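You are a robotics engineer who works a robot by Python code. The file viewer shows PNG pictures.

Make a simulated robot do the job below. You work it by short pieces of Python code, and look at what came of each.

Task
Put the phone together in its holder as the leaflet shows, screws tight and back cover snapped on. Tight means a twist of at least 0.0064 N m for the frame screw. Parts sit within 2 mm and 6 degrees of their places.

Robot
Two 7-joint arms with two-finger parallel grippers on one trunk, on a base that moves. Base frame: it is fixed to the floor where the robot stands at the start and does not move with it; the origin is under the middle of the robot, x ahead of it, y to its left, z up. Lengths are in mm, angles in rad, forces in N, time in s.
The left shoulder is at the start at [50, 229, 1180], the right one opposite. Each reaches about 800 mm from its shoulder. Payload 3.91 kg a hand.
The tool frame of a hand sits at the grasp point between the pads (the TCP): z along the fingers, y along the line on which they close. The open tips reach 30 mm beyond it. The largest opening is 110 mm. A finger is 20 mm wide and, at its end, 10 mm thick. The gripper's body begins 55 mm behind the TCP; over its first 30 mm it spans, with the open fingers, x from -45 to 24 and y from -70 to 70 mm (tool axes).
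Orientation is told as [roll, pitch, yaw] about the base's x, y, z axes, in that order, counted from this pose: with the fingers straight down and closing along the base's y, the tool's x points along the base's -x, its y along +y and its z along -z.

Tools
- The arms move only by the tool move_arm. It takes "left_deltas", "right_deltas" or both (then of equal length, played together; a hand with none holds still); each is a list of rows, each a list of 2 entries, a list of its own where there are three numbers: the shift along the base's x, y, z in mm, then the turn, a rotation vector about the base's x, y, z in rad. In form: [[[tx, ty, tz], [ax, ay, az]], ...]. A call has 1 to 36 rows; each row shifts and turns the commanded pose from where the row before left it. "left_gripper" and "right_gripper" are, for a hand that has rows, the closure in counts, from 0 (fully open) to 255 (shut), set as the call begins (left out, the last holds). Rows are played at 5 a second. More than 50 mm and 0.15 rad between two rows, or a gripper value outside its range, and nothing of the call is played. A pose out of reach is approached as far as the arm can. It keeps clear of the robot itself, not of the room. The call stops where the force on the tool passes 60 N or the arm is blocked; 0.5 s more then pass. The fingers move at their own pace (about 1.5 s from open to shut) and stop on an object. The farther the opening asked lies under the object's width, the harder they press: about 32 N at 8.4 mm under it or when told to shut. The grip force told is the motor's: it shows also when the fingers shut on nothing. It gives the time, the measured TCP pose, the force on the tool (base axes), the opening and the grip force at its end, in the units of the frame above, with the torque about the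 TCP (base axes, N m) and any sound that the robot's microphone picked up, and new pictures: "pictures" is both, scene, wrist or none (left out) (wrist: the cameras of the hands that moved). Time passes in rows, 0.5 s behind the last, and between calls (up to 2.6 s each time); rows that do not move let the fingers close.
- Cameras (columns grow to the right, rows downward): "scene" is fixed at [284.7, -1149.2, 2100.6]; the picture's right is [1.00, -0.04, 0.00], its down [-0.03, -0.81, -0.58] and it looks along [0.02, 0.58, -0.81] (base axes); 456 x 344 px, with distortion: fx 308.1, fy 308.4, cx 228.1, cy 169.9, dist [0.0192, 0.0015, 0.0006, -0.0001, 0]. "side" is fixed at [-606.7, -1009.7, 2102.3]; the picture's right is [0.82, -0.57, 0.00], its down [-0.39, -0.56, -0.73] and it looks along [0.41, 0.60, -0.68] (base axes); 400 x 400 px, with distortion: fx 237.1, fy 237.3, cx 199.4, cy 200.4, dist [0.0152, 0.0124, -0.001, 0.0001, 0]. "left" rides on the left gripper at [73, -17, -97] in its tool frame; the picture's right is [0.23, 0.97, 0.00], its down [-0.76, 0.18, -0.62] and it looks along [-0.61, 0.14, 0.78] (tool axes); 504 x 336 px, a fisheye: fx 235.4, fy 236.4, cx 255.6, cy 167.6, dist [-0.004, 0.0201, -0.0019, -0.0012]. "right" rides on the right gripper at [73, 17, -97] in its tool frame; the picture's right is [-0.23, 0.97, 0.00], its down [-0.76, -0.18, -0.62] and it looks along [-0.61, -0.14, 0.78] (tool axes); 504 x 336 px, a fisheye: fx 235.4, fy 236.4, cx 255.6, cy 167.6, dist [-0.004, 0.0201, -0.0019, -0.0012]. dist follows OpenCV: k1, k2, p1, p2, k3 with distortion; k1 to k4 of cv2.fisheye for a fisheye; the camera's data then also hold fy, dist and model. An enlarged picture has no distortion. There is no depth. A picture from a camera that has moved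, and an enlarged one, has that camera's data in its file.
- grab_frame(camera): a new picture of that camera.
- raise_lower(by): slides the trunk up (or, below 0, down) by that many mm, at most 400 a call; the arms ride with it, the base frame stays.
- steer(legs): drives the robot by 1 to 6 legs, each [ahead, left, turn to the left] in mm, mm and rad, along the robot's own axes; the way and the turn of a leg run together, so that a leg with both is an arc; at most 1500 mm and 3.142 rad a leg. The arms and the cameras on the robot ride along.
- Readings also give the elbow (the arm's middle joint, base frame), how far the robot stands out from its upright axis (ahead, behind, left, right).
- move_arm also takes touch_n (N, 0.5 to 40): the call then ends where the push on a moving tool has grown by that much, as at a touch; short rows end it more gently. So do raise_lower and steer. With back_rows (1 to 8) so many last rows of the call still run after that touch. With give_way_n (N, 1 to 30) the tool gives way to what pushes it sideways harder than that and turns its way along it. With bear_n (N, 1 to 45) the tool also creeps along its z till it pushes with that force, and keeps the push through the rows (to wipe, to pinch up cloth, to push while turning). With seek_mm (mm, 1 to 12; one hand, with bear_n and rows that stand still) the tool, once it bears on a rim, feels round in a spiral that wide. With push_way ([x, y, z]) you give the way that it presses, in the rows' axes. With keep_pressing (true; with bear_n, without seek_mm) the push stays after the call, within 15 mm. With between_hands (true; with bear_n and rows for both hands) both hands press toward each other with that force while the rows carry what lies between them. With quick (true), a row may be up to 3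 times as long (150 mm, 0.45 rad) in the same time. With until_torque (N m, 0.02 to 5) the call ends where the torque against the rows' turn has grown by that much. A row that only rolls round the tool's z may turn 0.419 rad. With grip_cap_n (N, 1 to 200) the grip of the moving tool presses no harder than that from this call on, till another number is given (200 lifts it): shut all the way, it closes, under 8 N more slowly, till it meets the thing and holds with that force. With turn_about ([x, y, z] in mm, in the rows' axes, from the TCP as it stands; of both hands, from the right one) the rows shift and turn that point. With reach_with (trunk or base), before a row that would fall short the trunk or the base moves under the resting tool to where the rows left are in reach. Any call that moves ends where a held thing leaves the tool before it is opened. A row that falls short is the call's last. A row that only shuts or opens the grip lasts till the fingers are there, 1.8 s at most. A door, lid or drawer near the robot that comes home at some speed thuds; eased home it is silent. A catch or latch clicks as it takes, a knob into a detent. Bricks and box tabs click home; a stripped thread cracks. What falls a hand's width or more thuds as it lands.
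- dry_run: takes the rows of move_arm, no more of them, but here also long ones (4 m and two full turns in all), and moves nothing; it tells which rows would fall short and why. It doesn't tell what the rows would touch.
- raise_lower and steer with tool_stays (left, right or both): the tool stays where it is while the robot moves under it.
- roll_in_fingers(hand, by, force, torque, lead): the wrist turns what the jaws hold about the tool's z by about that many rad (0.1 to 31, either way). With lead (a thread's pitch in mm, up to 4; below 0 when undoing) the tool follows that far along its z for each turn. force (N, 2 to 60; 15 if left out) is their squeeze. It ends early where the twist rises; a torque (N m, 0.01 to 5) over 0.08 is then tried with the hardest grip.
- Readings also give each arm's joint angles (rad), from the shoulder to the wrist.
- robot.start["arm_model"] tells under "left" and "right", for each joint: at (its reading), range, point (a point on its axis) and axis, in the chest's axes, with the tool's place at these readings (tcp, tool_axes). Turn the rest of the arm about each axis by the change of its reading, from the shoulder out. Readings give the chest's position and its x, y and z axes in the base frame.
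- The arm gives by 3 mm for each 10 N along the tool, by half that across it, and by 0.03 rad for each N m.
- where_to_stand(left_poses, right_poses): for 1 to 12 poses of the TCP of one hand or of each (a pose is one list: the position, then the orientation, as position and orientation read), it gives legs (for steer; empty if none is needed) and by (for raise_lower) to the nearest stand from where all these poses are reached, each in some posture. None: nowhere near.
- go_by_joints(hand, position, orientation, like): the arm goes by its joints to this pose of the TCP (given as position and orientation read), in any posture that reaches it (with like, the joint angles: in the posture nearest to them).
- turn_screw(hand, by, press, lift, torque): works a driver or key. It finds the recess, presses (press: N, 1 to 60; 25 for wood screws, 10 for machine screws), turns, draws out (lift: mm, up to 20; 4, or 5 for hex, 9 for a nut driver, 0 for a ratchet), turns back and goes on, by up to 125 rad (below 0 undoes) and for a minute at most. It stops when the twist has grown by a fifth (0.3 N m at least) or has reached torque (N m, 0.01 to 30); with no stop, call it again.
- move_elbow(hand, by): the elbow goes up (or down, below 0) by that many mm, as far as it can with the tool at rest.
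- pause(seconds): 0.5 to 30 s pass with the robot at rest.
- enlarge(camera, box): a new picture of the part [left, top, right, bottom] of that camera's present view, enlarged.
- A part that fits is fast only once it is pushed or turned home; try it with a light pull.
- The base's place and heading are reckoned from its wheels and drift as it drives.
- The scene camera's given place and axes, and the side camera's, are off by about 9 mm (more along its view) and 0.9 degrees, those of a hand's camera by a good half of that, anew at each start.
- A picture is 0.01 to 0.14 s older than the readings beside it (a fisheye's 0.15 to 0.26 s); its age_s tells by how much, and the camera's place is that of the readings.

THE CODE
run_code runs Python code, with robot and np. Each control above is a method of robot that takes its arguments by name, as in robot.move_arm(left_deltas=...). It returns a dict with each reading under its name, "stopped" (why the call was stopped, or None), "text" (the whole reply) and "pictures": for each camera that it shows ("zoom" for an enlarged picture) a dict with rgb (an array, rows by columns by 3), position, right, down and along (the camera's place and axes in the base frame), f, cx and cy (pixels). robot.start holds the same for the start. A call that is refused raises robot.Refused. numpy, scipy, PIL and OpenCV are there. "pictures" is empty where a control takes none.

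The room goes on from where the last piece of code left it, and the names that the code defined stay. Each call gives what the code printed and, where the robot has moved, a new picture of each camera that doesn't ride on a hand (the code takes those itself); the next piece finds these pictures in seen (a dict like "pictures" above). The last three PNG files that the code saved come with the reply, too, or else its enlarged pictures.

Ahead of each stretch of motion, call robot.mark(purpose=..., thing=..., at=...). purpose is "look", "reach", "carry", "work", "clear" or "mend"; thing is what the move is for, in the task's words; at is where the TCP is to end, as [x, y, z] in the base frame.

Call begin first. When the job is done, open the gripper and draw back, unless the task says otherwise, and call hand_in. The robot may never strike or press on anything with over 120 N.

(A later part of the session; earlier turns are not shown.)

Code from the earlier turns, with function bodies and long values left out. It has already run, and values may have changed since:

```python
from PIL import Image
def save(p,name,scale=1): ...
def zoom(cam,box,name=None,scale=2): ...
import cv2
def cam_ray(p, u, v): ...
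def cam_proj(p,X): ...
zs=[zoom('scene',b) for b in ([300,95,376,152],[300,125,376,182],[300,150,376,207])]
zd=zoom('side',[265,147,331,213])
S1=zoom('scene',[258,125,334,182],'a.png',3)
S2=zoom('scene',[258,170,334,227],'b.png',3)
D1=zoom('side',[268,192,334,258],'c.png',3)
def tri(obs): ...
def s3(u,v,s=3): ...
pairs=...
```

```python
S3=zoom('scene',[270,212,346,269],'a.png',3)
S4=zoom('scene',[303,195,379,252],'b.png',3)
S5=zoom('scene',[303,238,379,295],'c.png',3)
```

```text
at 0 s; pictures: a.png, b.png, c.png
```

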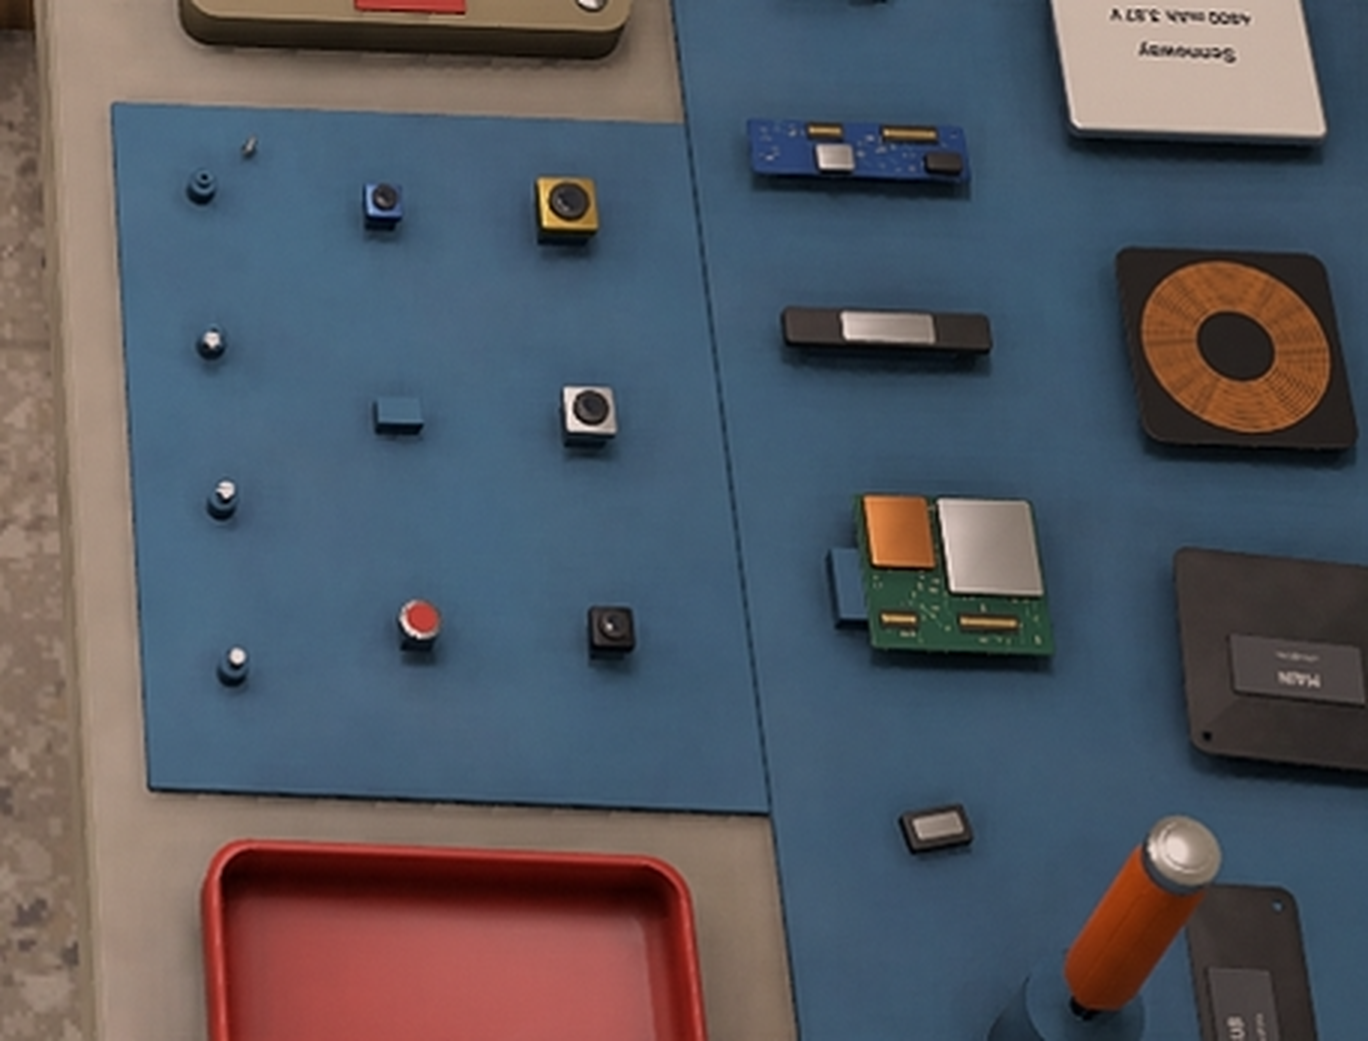

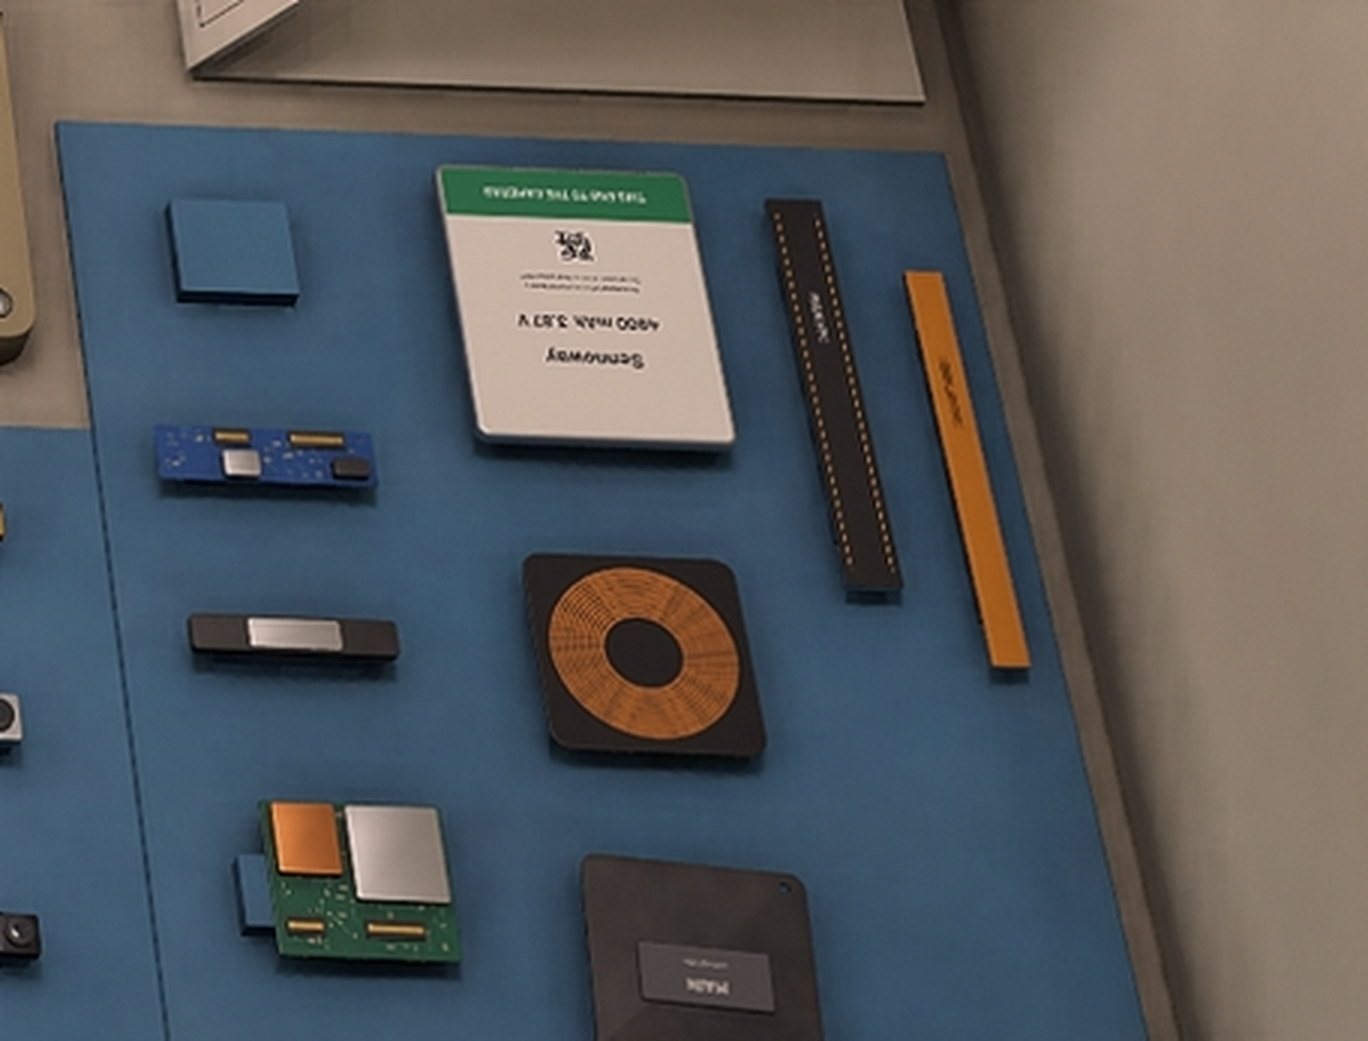

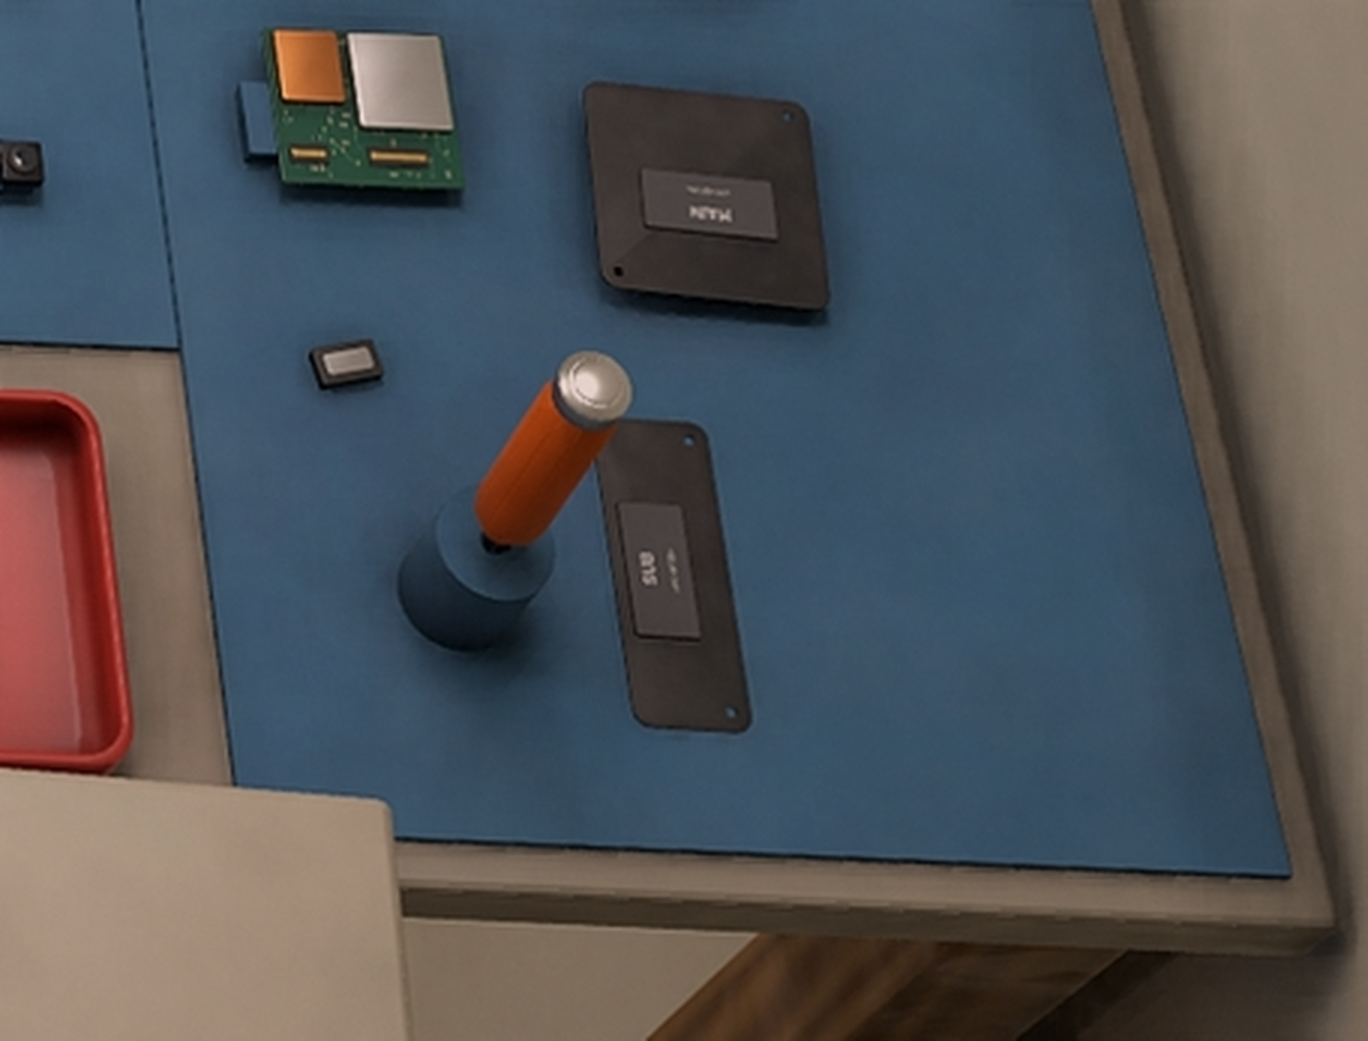

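```python
D2=zoom('side',[305,200,371,266],'a.png',3)
def ortho(p,z,x0,x1,y0,y1,res,grid=None):
    # picture: up = +x, left = +y
    xs=np.arange(x1,x0,-res); ys=np.arange(y1,y0,-res)
    X,Y=np.meshgrid(xs,ys,indexing='ij')
    uv=cam_proj(p,np.stack([X,Y,np.full_like(X,z,dtype=float)],-1)).astype(np.float32)
    im=cv2.remap(np.ascontiguousarray(p['rgb']).astype(np.uint8),uv[...,0],uv[...,1],cv2.INTER_CUBIC)
    if grid: im=drawgrid(im,x0,x1,y0,y1,res,grid)
    return im
def drawgrid(im,x0,x1,y0,y1,res,grid):
    ov=im.copy()
    for x in np.arange(np.ceil(x0/grid)*grid,x1,grid):
        r=int(round((x1-x)/res)); cv2.line(ov,(0,r),(im.shape[1],r),(255,255,0),1)
    for y in np.arange(np.ceil(y0/grid)*grid,y1,grid):
        c=int(round((y1-y)/res)); cv2.line(ov,(c,0),(c,im.shape[0]),(255,255,0),1)
    im=cv2.addWeighted(ov,0.35,im,0.65,0)
    for x in np.arange(np.ceil(x0/grid)*grid,x1,grid):
        r=int(round((x1-x)/res)); cv2.putText(im,'%g'%x,(2,r-2),0,0.4,(255,255,0),1)
    for y in np.arange(np.ceil(y0/grid)*grid,y1,grid):
        c=int(round((y1-y)/res)); cv2.putText(im,'%g'%y,(c+2,12),0,0.4,(255,255,0),1)
    return im
zb=zoom('scene',[240,110,400,300])
Image.fromarray(ortho(zb,845,450,1000,-900,0,0.7,50)).save('b.png')
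sc=robot.start['pictures']['scene']; print({k:v for k,v in sc.items() if k!='rgb'})
Image.fromarray(ortho(sc,845,-600,1100,-1300,900,2,100)).save('c.png')
```

```text
{'position': array([  284.7, -1149.2,  2100.6]), 'right': array([ 1.  , -0.04,  0.  ]), 'down': array([-0.03, -0.81, -0.58]), 'along': array([ 0.02,  0.58, -0.81]), 'f': 308.1, 'cx': 228.1, 'cy': 169.9, 'fy': 308.4, 'dist': array([ 0.02,  0.  ,  0.  , -0.  ,  0.  ]), 'model': 'radial', 'age_s': 0.014}
at 0 s; pictures: a.png, b.png, c.png
```

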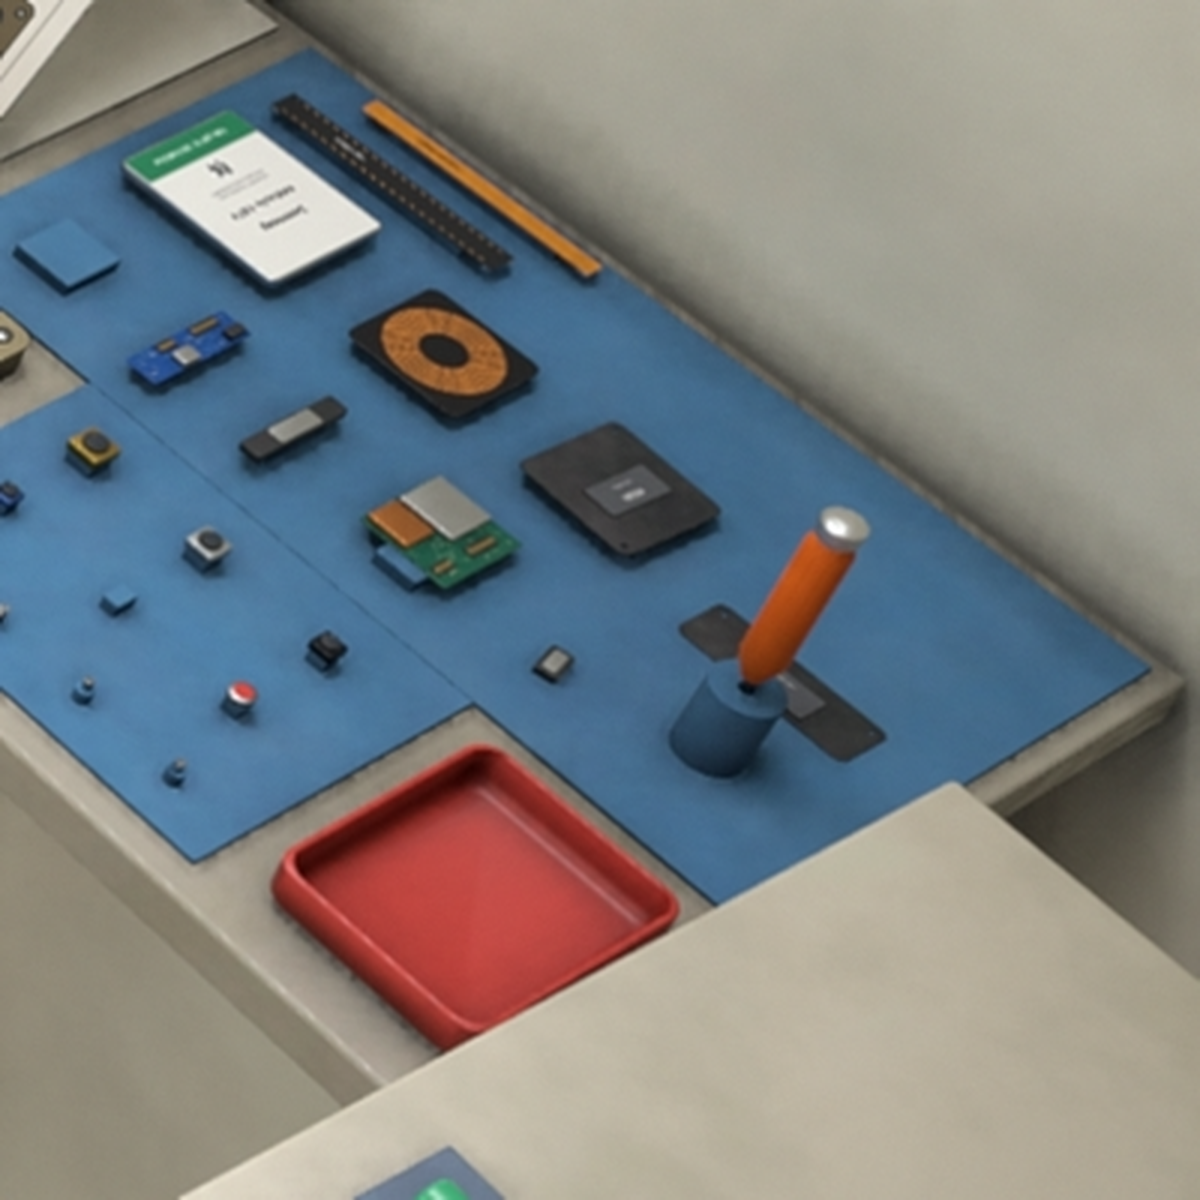

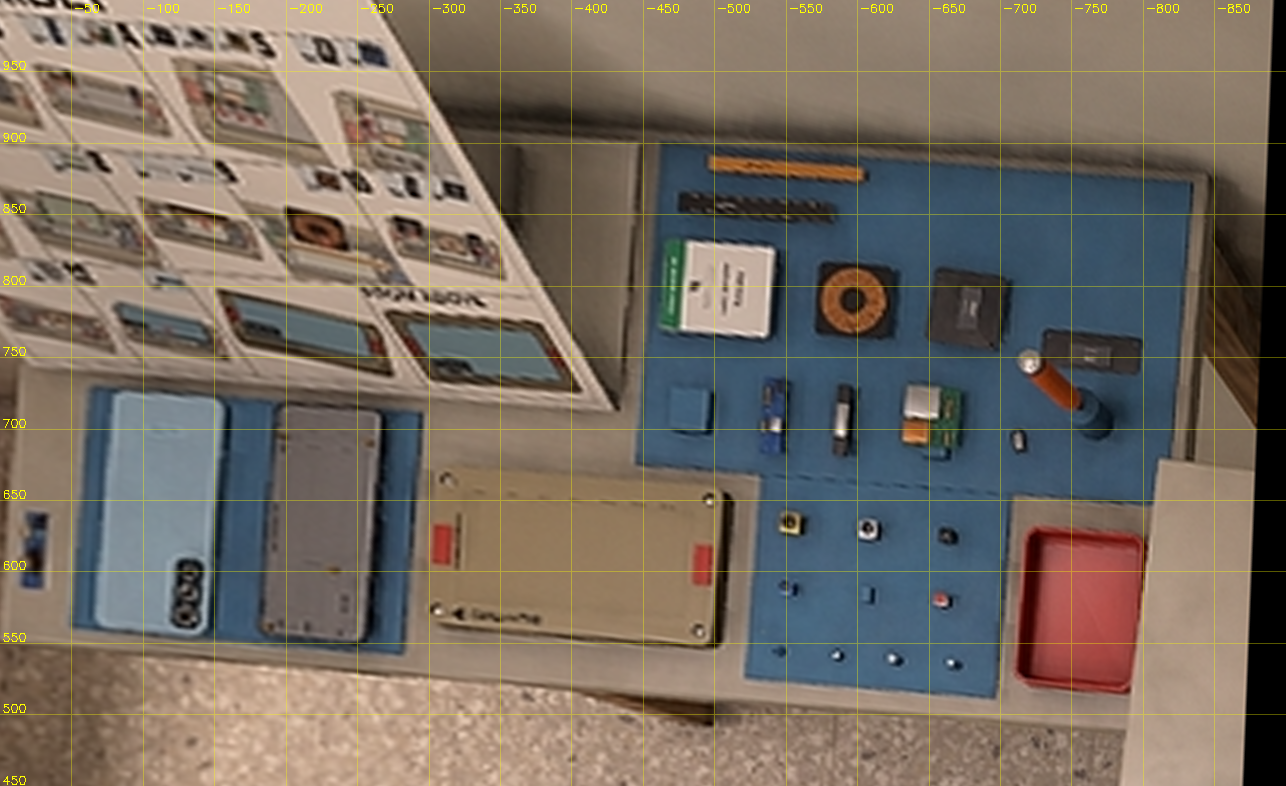

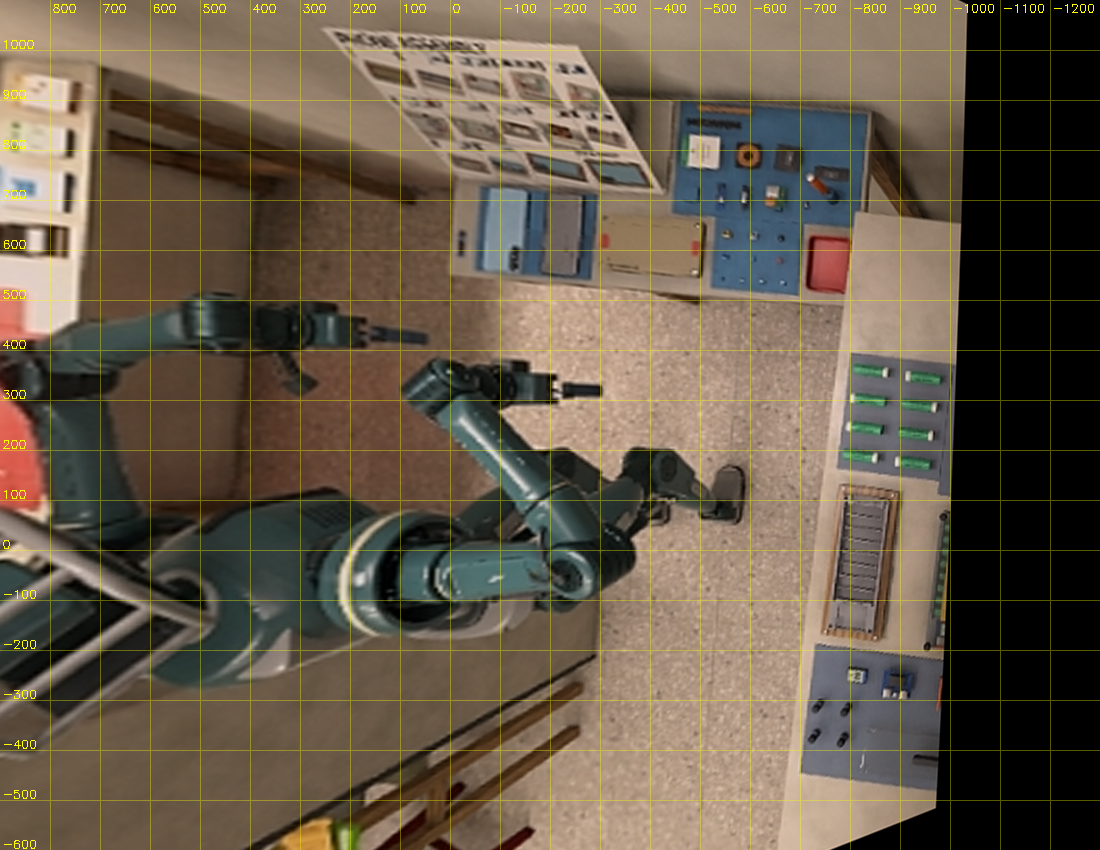

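```python
def onz(p,u,v,z):
    d=cam_ray(p,u,v);o=np.array(p['position']);return o+d*(z-o[2])/d[2]
print('counter corner',tri([(S5,*s3(388,802)),(D2,*s3(953,783))]))
print('driver top',tri([(S5,*s3(594,384)),(D2,*s3(843,525))]))
print('driver base',tri([(S5,*s3(495,546)),(D2,*s3(748,688))]))
print('table corner',tri([(S5,*s3(1335,918)),(D2,*s3(1183,678))]))
print('mat corner',tri([(S5,*s3(1290,875)),(D2,*s3(1150,668))]))
print('flex o',tri([(S4,*s3(1010,665)),(D2,*s3(594,272))]),tri([(S4,*s3(923,272)),(D2,*s3(370,105))]))
print('wall floor',onz(S1,*s3(735,20),0),onz(S1,*s3(750,125),0))
ZL=zoom('side',[262,145,332,215])
print('leaf top r',tri([(zs[1],*s3(1172,757)),(ZL,*s3(1138,528))]))
print('leaf top l',tri([(zs[0],*s3(828,55)),(ZL,*s3(395,58))]))
print('leaf bot r',tri([(zs[2],*s3(243,885)),(ZL,*s3(685,1110))]))
zz=zoom('scene',[300,250,456,344],'a.png',3)
zz2=zoom('scene',[240,40,340,140],'b.png',3)
P=[[640,-110,900,0,0,1.49],[640,-220,900,0,0,1.49],[610,-400,900,0,0,-0.08],[885,-550,890,0,0,-1.65],[755,-765,880,0,0,1.49],[710,-765,1020,0,0,-0.08],[540,-600,880,0,0,-0.08],[610,-400,1020,0,0,-0.08]]
print(robot.where_to_stand(right_poses=P)['text'])
```

```text
counter corner (array([ 647.31, -835.5 ,  952.23]), array([4.64, 4.64]))
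driver top (array([ 704.13, -757.18,  966.85]), array([4.52, 4.52]))
driver base (array([ 706.  , -761.43,  879.7 ]), array([5.59, 5.59]))
table corner (array([ 882.5 , -839.24,  842.11]), array([3.84, 3.84]))
mat corner (array([ 874.6 , -830.34,  844.21]), array([3.91, 3.91]))
flex o (array([ 875.63, -603.19,  854.65]), array([4.48, 4.48])) (array([ 883.8 , -497.  ,  855.96]), array([5.01, 5.01]))
wall floor [1022.38  834.75    0.  ] [1017.38  761.55    0.  ]
leaf top r (array([ 859.6 , -438.19, 1108.98]), array([5.39, 5.39]))
leaf top l (array([ 889.81,  -32.28, 1110.84]), array([7.26, 7.26]))
leaf bot r (array([ 713.74, -426.76,  850.41]), array([7.35, 7.35]))
legs: [[375.0, -300.0, 0.0]]
by: 100.0
at 0 s; pictures: scene, side, a.png, b.png
```

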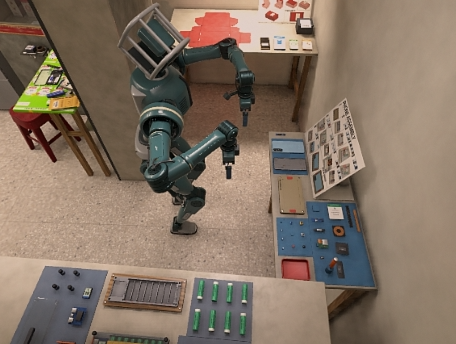

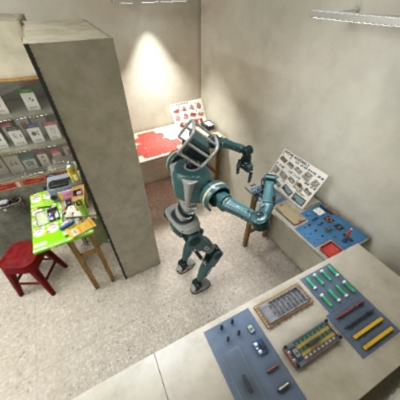

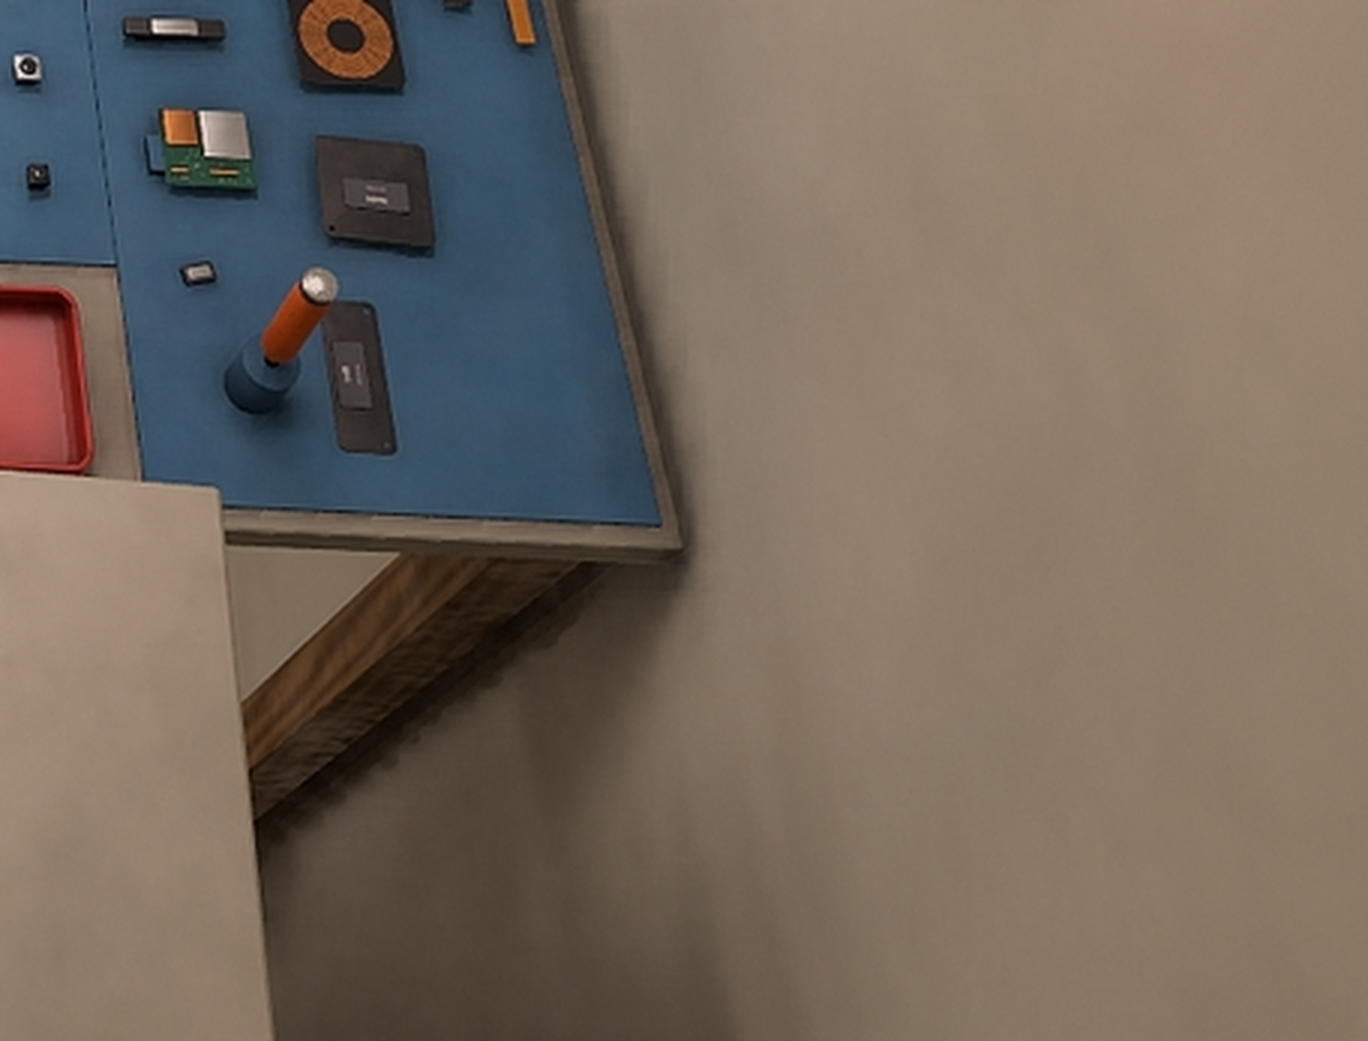

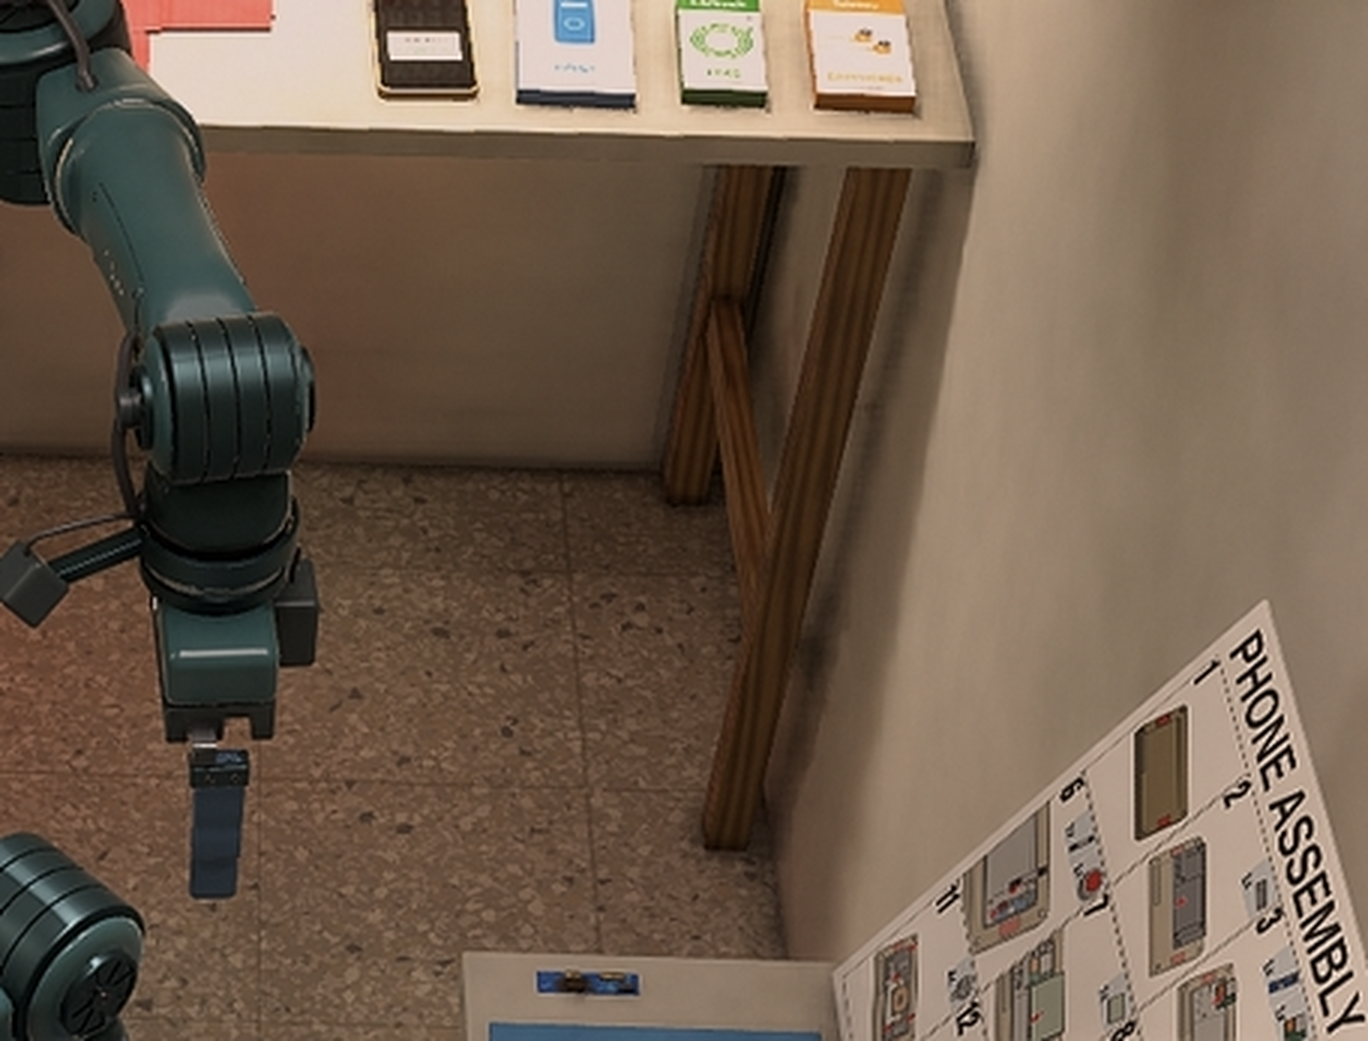

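```python
from scipy.spatial.transform import Rotation as Rot
from scipy.optimize import least_squares
R0=np.diag([-1.,1.,-1.])
def o2R(o): return Rot.from_euler('xyz',o).as_matrix()@R0
def R2o(R): return Rot.from_matrix(R@R0.T).as_euler('xyz')
AM=robot.start['arm_model']
def fk(hand,q):
    m=AM[hand];R=np.eye(3);t=np.zeros(3);pts=[]
    for i in range(7):
        p=np.array(m['point'][i]);a=np.array(m['axis'][i]);a=a/np.linalg.norm(a)
        pts.append(R@p+t)
        Ri=Rot.from_rotvec(a*(q[i]-m['at'][i])).as_matrix()
        t=t+R@(p-Ri@p);R=R@Ri
    return R@np.array(m['tcp'])+t,R@np.array(m['tool_axes']).T,np.array(pts)
def ik(hand,p,R,q0,w=0.02):
    rg=np.array(AM[hand]['range']);q0=np.array(q0)
    def f(q):
        a,b,_=fk(hand,q);return np.r_[(a-p)/100,Rot.from_matrix(b@R.T).as_rotvec()*3,w*(q-q0)]
    s=least_squares(f,np.clip(q0,rg[:,0]+.06,rg[:,1]-.06),bounds=(rg[:,0]+.05,rg[:,1]-.05))
    a,b,pts=fk(hand,s.x);return s.x,np.linalg.norm(a-p),np.linalg.norm(Rot.from_matrix(b@R.T).as_rotvec()),pts
q0=robot.start['right_joint angles']
ph=-0.082
T={'cover':(640,-110,885,ph),'frame':(635,-222,885,ph),'hold0':(610,-400,890,ph),'hold-90':(610,-400,890,ph-1.571),'hold+90':(610,-400,890,ph+1.571),'flex-90':(880,-550,885,ph-1.571),'flex+90':(880,-550,885,ph+1.571),'sub':(755,-765,880,ph-1.571),'sub+':(755,-765,880,ph+1.571),'drv':(705,-760,1050,ph),'scr':(540,-600,885,ph),'scr-90':(540,-545,885,ph-1.571),'scrw':(590,-330,1000,ph)}
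for base in ([250,-250,1180],[300,-250,1180],[330,-280,1230],[300,-250,1260]):
    print(base)
    for k,t in T.items():
        q,e,er,pts=ik('right',np.array(t[:3])-base,o2R([0,0,t[3]]),q0)
        print('  ',k,q,round(e,1),round(er,3),'elbow',(pts[3]+base).round())
```

```text
[250, -250, 1180]
   cover [-1.1   2.52  1.    2.22 -1.46  0.78 -1.58] 231.2 0.346 elbow [ 538. -647. 1288.]
   frame [-1.1   2.52  0.91  2.2  -1.49  0.83 -1.62] 148.3 0.232 elbow [ 538. -648. 1287.]
   hold0 [-1.1   2.52  0.7   2.17 -1.56  0.85 -1.68] 24.1 0.038 elbow [ 538. -650. 1283.]
   hold-90 [-1.1   2.52  0.7   2.17 -1.56  0.85 -0.11] 24.1 0.038 elbow [ 538. -650. 1283.]
   hold+90 [-1.1   2.52  0.68  2.3  -1.81  0.84 -2.95] 30.9 0.122 elbow [ 538. -651. 1283.]
   flex-90 [-1.1   2.52  0.52  1.39 -0.96  0.83 -1.13] 89.7 0.144 elbow [ 537. -653. 1281.]
   flex+90 [-1.1   2.52  0.3   1.74 -2.18  0.3  -2.95] 101.5 0.514 elbow [ 536. -656. 1278.]
   sub [-1.1   2.46  0.    1.17 -0.4   0.79 -1.83] 15.3 0.024 elbow [ 524. -674. 1271.]
   sub+ [-1.1   2.52 -0.31  1.21 -2.81 -0.7  -2.43] 36.2 0.199 elbow [ 529. -666. 1275.]
   drv [-1.1   1.88  1.14  1.39 -1.44  1.62 -2.95] 1.8 0.007 elbow [ 404. -768. 1223.]
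   scr [-0.24  1.37 -0.07  2.29 -1.93  1.46 -2.34] 0.0 0.0 elbow [ 304. -783. 1114.]
   scr-90 [-0.02  0.95 -0.17  2.36 -2.16  1.88 -0.75] 0.0 0.0 elbow [ 315. -728.  996.]
   scrw [-1.1   2.52  1.14  2.22 -1.35  1.19 -1.58] 25.9 0.051 elbow [ 537. -646. 1291.]
[300, -250, 1180]
   cover [-1.1   2.52  1.01  2.31 -1.49  0.78 -1.49] 225.8 0.339 elbow [ 588. -647. 1288.]
   frame [-1.1   2.52  0.92  2.3  -1.54  0.83 -1.51] 142.2 0.223 elbow [ 588. -648. 1287.]
   hold0 [-1.1   2.52  0.69  2.32 -1.69  0.86 -1.49] 18.3 0.029 elbow [ 588. -650. 1283.]
   hold-90 [-1.1   2.52  0.69  2.32 -1.69  0.86  0.08] 18.3 0.029 elbow [ 588. -650. 1283.]
   hold+90 [-1.1   2.52  0.68  2.37 -1.78  0.86 -2.95] 19.5 0.051 elbow [ 588. -651. 1283.]
   flex-90 [-1.1   2.52  0.5   1.45 -0.99  0.83 -1.08] 57.6 0.093 elbow [ 587. -653. 1280.]
   flex+90 [-1.1   2.52  0.3   1.82 -2.16  0.36 -2.95] 83.4 0.45 elbow [ 586. -656. 1278.]
   sub [ 0.53  0.96 -0.28  1.31 -2.16  1.73 -1.55] 0.0 0.0 elbow [ 459. -730. 1033.]
   sub+ [-1.09  2.52 -0.36  1.29 -2.81 -0.67 -2.46] 29.1 0.147 elbow [ 578. -666. 1278.]
   drv [-0.44  1.84  0.39  1.59 -1.33  1.51 -2.94] 0.0 0.0 elbow [ 405. -776. 1254.]
   scr [-0.74  1.2   0.4   2.44 -2.02  1.55 -2.4 ] 0.0 0.0 elbow [ 293. -771. 1089.]
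   scr-90 [-0.25  1.06 -0.07  2.46 -2.12  1.76 -0.69] 10.5 0.02 elbow [ 332. -749. 1028.]
   scrw [-1.1   2.52  1.18  2.37 -1.37  1.19 -1.43] 22.9 0.045 elbow [ 587. -646. 1292.]
[330, -280, 1230]
   cover [-1.1   2.52  0.93  2.36 -1.58  0.7  -1.42] 269.7 0.367 elbow [ 618. -678. 1337.]
   frame [-1.1   2.52  0.83  2.37 -1.64  0.73 -1.43] 186.6 0.262 elbow [ 618. -679. 1335.]
   hold0 [-1.1   2.52  0.58  2.4  -1.85  0.74 -1.37] 65.0 0.09 elbow [ 617. -682. 1331.]
   hold-90 [-1.1   2.52  0.58  2.4  -1.85  0.74  0.2 ] 65.0 0.09 elbow [ 617. -682. 1331.]
   hold+90 [-1.1   2.52  0.58  2.4  -1.85  0.74 -2.94] 65.0 0.09 elbow [ 617. -682. 1331.]
   flex-90 [-1.1   2.52  0.44  1.61 -1.08  0.68 -0.93] 75.2 0.104 elbow [ 617. -684. 1330.]
   flex+90 [-1.1   2.52  0.29  1.89 -2.14  0.37 -2.95] 83.1 0.381 elbow [ 616. -686. 1328.]
   sub [ 0.31  0.96 -0.24  1.46 -2.16  1.63 -1.45] 0.0 0.0 elbow [ 454. -761. 1064.]
   sub+ [-1.1   2.52 -0.31  1.51 -2.81 -0.43 -2.48] 21.4 0.124 elbow [ 610. -696. 1325.]
   drv [-0.33  1.68  0.28  1.8  -1.49  1.5  -2.8 ] 0.0 0.0 elbow [ 410. -817. 1260.]
   scr [-0.58  1.62 -0.21  2.46 -2.21  1.08 -1.99] 0.2 0.0 elbow [ 402. -819. 1228.]
   scr-90 [-0.37  0.82 -0.17  2.46 -2.46  1.77 -0.77] 12.4 0.02 elbow [ 320. -734. 1025.]
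   scrw [-1.1   2.52  1.05  2.46 -1.51  1.03 -1.33] 59.5 0.108 elbow [ 618. -677. 1339.]
[300, -250, 1260]
   cover [-1.1   2.52  0.85  2.32 -1.61  0.66 -1.48] 263.8 0.343 elbow [ 588. -648. 1366.]
   frame [-1.1   2.52  0.73  2.31 -1.67  0.68 -1.49] 183.8 0.242 elbow [ 588. -650. 1364.]
   hold0 [-1.1   2.52  0.46  2.3  -1.86  0.64 -1.47] 67.7 0.083 elbow [ 587. -653. 1360.]
   hold-90 [-1.1   2.52  0.46  2.3  -1.86  0.64  0.1 ] 67.7 0.083 elbow [ 587. -653. 1360.]
   hold+90 [-1.1   2.52  0.45  2.33 -1.94  0.64 -2.95] 67.6 0.09 elbow [ 587. -654. 1360.]
   flex-90 [-1.1   2.52  0.36  1.55 -1.    0.62 -1.05] 103.9 0.133 elbow [ 586. -655. 1359.]
   flex+90 [-1.1   2.52  0.2   1.81 -2.2   0.25 -2.95] 104.5 0.405 elbow [ 585. -657. 1357.]
   sub [ 0.47  0.87 -0.3   1.17 -2.24  1.56 -1.61] 0.1 0.0 elbow [ 459. -712. 1087.]
   sub+ [-1.1   2.52 -0.31  1.46 -2.81 -0.43 -2.47] 45.4 0.135 elbow [ 579. -666. 1355.]
   drv [-0.62  1.83  0.35  1.6  -1.36  1.29 -2.93] 0.0 0.0 elbow [ 415. -777. 1319.]
   scr [-0.58  1.3  -0.06  2.28 -2.2   1.26 -2.32] 0.0 0.0 elbow [ 320. -777. 1178.]
   scr-90 [-0.4   0.82 -0.1   2.35 -2.46  1.69 -0.89] 0.0 0.0 elbow [ 285. -704. 1055.]
   scrw [-1.1   2.52  0.9   2.39 -1.59  0.95 -1.41] 49.4 0.085 elbow [ 588. -648. 1367.]
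at 0 s; pictures: none, as the robot has not moved
```

```python
rng=np.random.default_rng(0)
rg=np.array(AM['right']['range'])
def best_post(p,R,n=6):
    mid=rg.mean(1);half=(rg[:,1]-rg[:,0])/2
    best=None
    for s in [[0.3,0.8,0,1.8,-1.9,1.6,-1.5],[1.0,0.9,-1.0,1.8,-1.3,1.6,-1.5],[1.5,0.5,-1.3,1.7,-1.3,1.6,-1.0],[0.5,0.3,0,1.8,-2.5,1.9,-1.]]:
        def f(q):
            a,b,_=fk('right',q);return np.r_[(a-p)/10,Rot.from_matrix(b@R.T).as_rotvec()*30,0.2*((q-mid)/half)**4]
        r=least_squares(f,s,bounds=(rg[:,0],rg[:,1]))
        if best is None or r.cost<best.cost: best=r
    q=best.x;a,b,pts=fk('right',q)
    return q,np.linalg.norm(a-p),np.minimum(q-rg[:,0],rg[:,1]-q).min(),pts
for base in ([280,-250,1180],[320,-250,1230],[340,-280,1280]):
    print(base)
    for k,t in T.items():
        q,e,m,pts=best_post(np.array(t[:3])-base,o2R([0,0,t[3]]))
        print('  ',k,q,round(e,1),'margin',round(m,2),'elbow',(pts[3]+base).round())
```

```text
[280, -250, 1180]
   cover [ 1.39 -0.17 -1.72  1.4  -1.73  1.42 -1.47] 0.0 margin 0.23 elbow [ 627. -407. 1123.]
   frame [ 1.47  0.18 -1.81  1.79 -1.72  1.35 -1.42] 0.0 margin 0.58 elbow [ 637. -514. 1145.]
   hold0 [ 1.41  0.81 -1.77  2.22 -1.85  1.39 -1.61] 0.0 margin 0.29 elbow [ 555. -689. 1140.]
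   hold-90 [ 1.41  0.81 -1.77  2.22 -1.85  1.39 -0.04] 0.0 margin 0.3 elbow [ 555. -690. 1139.]
   hold+90 [ 0.99  0.8  -1.31  2.22 -1.99  1.67  3.  ] 0.0 margin 0.0 elbow [ 525. -688. 1058.]
   flex-90 [ 1.41  0.58 -1.64  0.92 -1.58  1.37 -1.14] 0.0 margin 0.64 elbow [ 597. -631. 1136.]
   flex+90 [ 1.41  0.58 -1.64  0.92 -1.58  1.37  2.  ] 0.0 margin 0.64 elbow [ 597. -632. 1136.]
   sub [ 1.28  1.17 -1.52  1.21 -1.6   1.33 -1.45] 0.0 margin 0.67 elbow [ 463. -757. 1141.]
   sub+ [ 1.28  1.17 -1.52  1.21 -1.6   1.33  1.69] 0.0 margin 0.67 elbow [ 463. -757. 1141.]
   drv [ 1.85  1.37 -1.72  1.51 -1.52  1.7  -2.93] 0.0 margin 0.07 elbow [ 408. -779. 1199.]
   scr [-0.29  1.83 -0.29  2.38 -1.84  0.99 -2.17] 0.0 margin 0.13 elbow [ 369. -780. 1245.]
   scr-90 [ 0.87  1.46 -1.33  2.45 -1.97  1.35 -0.46] 0.0 margin 0.06 elbow [ 374. -785. 1149.]
   scrw [ 1.83  0.55 -1.79  2.25 -1.44  1.37 -1.4 ] 0.0 margin 0.27 elbow [ 596. -625. 1246.]
[320, -250, 1230]
   cover [ 1.23 -0.17 -1.75  1.45 -1.89  1.42 -1.38] 0.0 margin 0.23 elbow [ 654. -406. 1126.]
   frame [ 1.32  0.17 -1.84  1.84 -1.9   1.34 -1.31] 0.0 margin 0.57 elbow [ 668. -512. 1149.]
   hold0 [ 1.21  0.82 -1.78  2.27 -2.08  1.38 -1.53] 0.0 margin 0.24 elbow [ 580. -692. 1146.]
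   hold-90 [ 1.2   0.82 -1.78  2.27 -2.08  1.38  0.04] 0.0 margin 0.24 elbow [ 579. -692. 1145.]
   hold+90 [ 1.58  0.7  -2.19  2.27 -1.99  1.11 -2.96] 0.0 margin 0.04 elbow [ 619. -665. 1222.]
   flex-90 [ 1.3   0.68 -1.61  1.12 -1.68  1.29 -1.03] 0.0 margin 0.72 elbow [ 613. -659. 1160.]
   flex+90 [ 1.29  0.68 -1.59  1.12 -1.69  1.3   2.11] 0.0 margin 0.71 elbow [ 613. -659. 1159.]
   sub [ 1.06  1.25 -1.41  1.33 -1.65  1.22 -1.41] 0.0 margin 0.79 elbow [ 473. -767. 1175.]
   sub+ [ 1.05  1.25 -1.4   1.33 -1.65  1.22  1.73] 0.0 margin 0.79 elbow [ 473. -767. 1175.]
   drv [ 1.44  1.52 -1.4   1.68 -1.57  1.61 -2.9 ] 0.0 margin 0.1 elbow [ 406. -788. 1229.]
   scr [-0.12  1.7  -0.67  2.39 -2.12  0.97 -2.1 ] 0.0 margin 0.12 elbow [ 389. -788. 1254.]
   scr-90 [ 0.47  1.47 -1.2   2.47 -2.23  1.22 -0.39] 0.0 margin 0.04 elbow [ 399. -785. 1188.]
   scrw [ 1.67  0.53 -1.83  2.36 -1.66  1.37 -1.23] 0.0 margin 0.15 elbow [ 647. -619. 1253.]
[340, -280, 1280]
   cover [ 1.04 -0.27 -1.74  1.28 -2.06  1.42 -1.43] 0.0 margin 0.13 elbow [ 641. -406. 1128.]
   frame [ 1.16  0.07 -1.86  1.72 -2.03  1.34 -1.3 ] 0.0 margin 0.47 elbow [ 673. -511. 1151.]
   hold0 [ 1.07  0.69 -1.83  2.18 -2.23  1.36 -1.44] 0.0 margin 0.33 elbow [ 609. -691. 1156.]
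   hold-90 [ 1.07  0.69 -1.83  2.18 -2.23  1.36  0.13] 0.0 margin 0.33 elbow [ 608. -691. 1155.]
   hold+90 [ 1.43  0.55 -2.22  2.18 -2.14  1.09 -2.81] 0.0 margin 0.19 elbow [ 659. -657. 1229.]
   flex-90 [ 1.19  0.64 -1.59  1.16 -1.76  1.22 -0.94] 0.0 margin 0.79 elbow [ 631. -679. 1182.]
   flex+90 [ 1.16  0.65 -1.55  1.16 -1.78  1.24  2.2 ] 0.0 margin 0.77 elbow [ 629. -679. 1178.]
   sub [ 0.9   1.23 -1.37  1.4  -1.72  1.11 -1.31] 0.0 margin 0.9 elbow [ 489. -794. 1207.]
   sub+ [ 0.89  1.23 -1.35  1.4  -1.73  1.11  1.84] 0.0 margin 0.9 elbow [ 488. -794. 1206.]
   drv [ 0.93  1.56 -1.05  1.83 -1.61  1.45 -2.79] 0.0 margin 0.21 elbow [ 412. -819. 1276.]
   scr [ 0.24  1.48 -1.17  2.36 -2.38  1.05 -1.98] 0.0 margin 0.15 elbow [ 408. -816. 1237.]
   scr-90 [ 0.44  1.3  -1.36  2.41 -2.46  1.23 -0.25] 0.0 margin 0.11 elbow [ 437. -803. 1190.]
   scrw [ 1.51  0.39 -1.88  2.31 -1.84  1.37 -1.1 ] 0.0 margin 0.2 elbow [ 683. -608. 1256.]
at 0 s; pictures: none, as the robot has not moved
```

```python
import time
print(robot.dry_run(left_deltas=[[[-130,400,0],[0,0,0]]])['text'])
base=np.array([290,-220,50])
cur=np.array(robot.start['right_position'])
seq=[((600,-240,1100),ph),((635,-222,885),ph),((635,-222,930),ph),((610,-400,930),ph-1.571),((610,-400,890),ph-1.571),((710,-650,930),ph),((540,-600,885),ph),((880,-550,900),ph-1.571),((755,-765,890),ph-1.571),((705,-760,1050),ph-1),((640,-110,885),ph)]
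rows=[];cy=0
for p,y in seq:
    p=np.array(p)-base;rows.append([(p-cur).tolist(),[0,0,y-cy]]);cur=p;cy=y
print(robot.dry_run(right_deltas=rows)['text'])
```

```text
every row is in reach
right hand would fall short: row 1, 2, 3, 4, 5, 8, 9, 11 (row 1: the arm would meet the other arm; short by 129.0 mm and 0.017 rad; another posture of the arm reaches the last pose; with reach_with the robot looks for a place from which the rows are in reach)
at 0 s; pictures: scene, side
```

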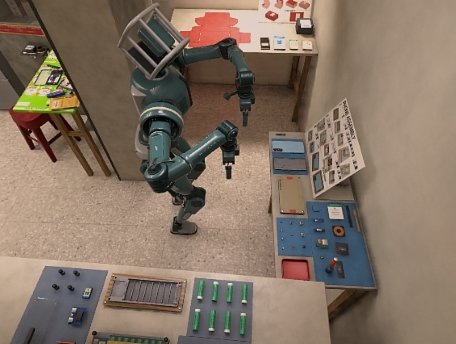

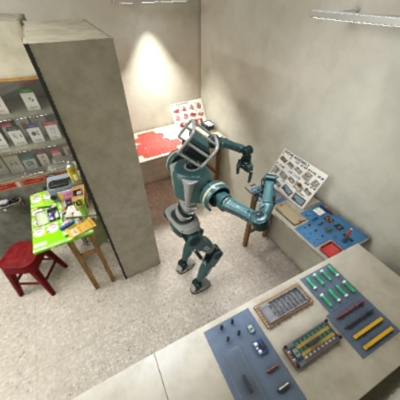

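```python
import pickle,os
ST=dict(robot.start)
LOG=[]
def upd(r,show=True,hand='right'):
    for k,v in r.items():
        if k not in('pictures','text'): ST[k]=v
    LOG.append({k:v for k,v in r.items() if k!='pictures'})
    if show:
        print('t',r.get('time_s'),'stop',r.get('stopped'),'| p',r.get(hand+'_position'),'o',r.get(hand+'_orientation'),'F',r.get(hand+'_force'),'M',r.get(hand+'_moment'),'w',r.get(hand+'_gripper_width'),'g',r.get(hand+'_grip_force'))
        known=('time_s','left_','right_','trunk','robot x','stands out','chest')
        ex=[l for l in r['text'].split('\n') if not l.startswith(known)]
        if ex: print('   ',ex)
    return r
def pose(hand='right'): return np.array(ST[hand+'_position'],float),o2R(ST[hand+'_orientation'])
def line_rows(d,rv,vmax=40,wmax=0.12,nmin=1):
    d=np.array(d,float);rv=np.array(rv,float)
    n=nmin
    while True:
        s=np.linspace(0,1,n+1); s=s*s*(3-2*s) if n>2 else s
        ds=np.diff(s)
        if ds.max()*np.linalg.norm(d)<=vmax and ds.max()*np.linalg.norm(rv)<=wmax: break
        n+=1
    return [[(d*k).tolist(),(rv*k).tolist()] for k in ds]
robot.mark(purpose='clear',thing='left hand, out of the right arm\'s way',at=[280,327,1098])
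r=upd(robot.move_arm(left_deltas=line_rows([-130,400,0],[0,0,0],45)),hand='left'); print(r['text'])
print(robot.dry_run(right_deltas=rows)['text'])
```

```text
t 3.2 stop None | p [282.4, 329.0, 1098.7] o [-0.002, -0.002, 0.0] F [-0.4, 0.5, 0.0] M [0.01, -0.02, 0.01] w 110.0 g 0.0
    ["left joints allow a turn about the tool's z of: [0.698, -5.236]"]
time_s: 3.2
left_position: [282.4, 329.0, 1098.7]
left_orientation: [-0.002, -0.002, 0.0]
left_force: [-0.4, 0.5, 0.0]
left_moment: [0.01, -0.02, 0.01]
left_gripper_width: 110.0
left_grip_force: 0.0
left_joint angles: [1.67, 1.506, -1.223, 2.342, -1.244, 1.88, -2.253]
left_elbow: [90.0, 539.2, 1191.8]
right_position: [320.1, -357.7, 1086.2]
right_orientation: [-0.001, 0.001, 0.0]
right_force: [-0.1, -1.0, 0.6]
right_moment: [-0.03, -0.01, 0.03]
right_gripper_width: 110.0
right_grip_force: 0.1
right_joint angles: [-0.159, 1.751, 0.417, 2.192, -1.276, 1.67, -2.454]
right_elbow: [75.4, -532.3, 1238.9]
left joints allow a turn about the tool's z of: [0.698, -5.236]
trunk travel left (down, up): [-400.0, 103.0]
robot x, y, heading: [-2.5, -0.8, 0.002]
stands out: [368.0, 295.0, 600.0, 601.0]
chest position: [-0.3, 1.3, 1180.1]
chest axes: [[1.0, 0.0, 0.0], [0.0, 1.0, 0.0], [0.0, 0.0, 1.0]]
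right hand would fall short: row 1, 2, 3, 4, 5, 8, 9, 11 (row 1: joint 1, 2 at its end (1 is at the shoulder); short by 68.0 mm and 0.017 rad; another posture of the arm reaches the last pose; with reach_with the robot looks for a place from which the rows are in reach)
at 3 s; pictures: scene, side
```

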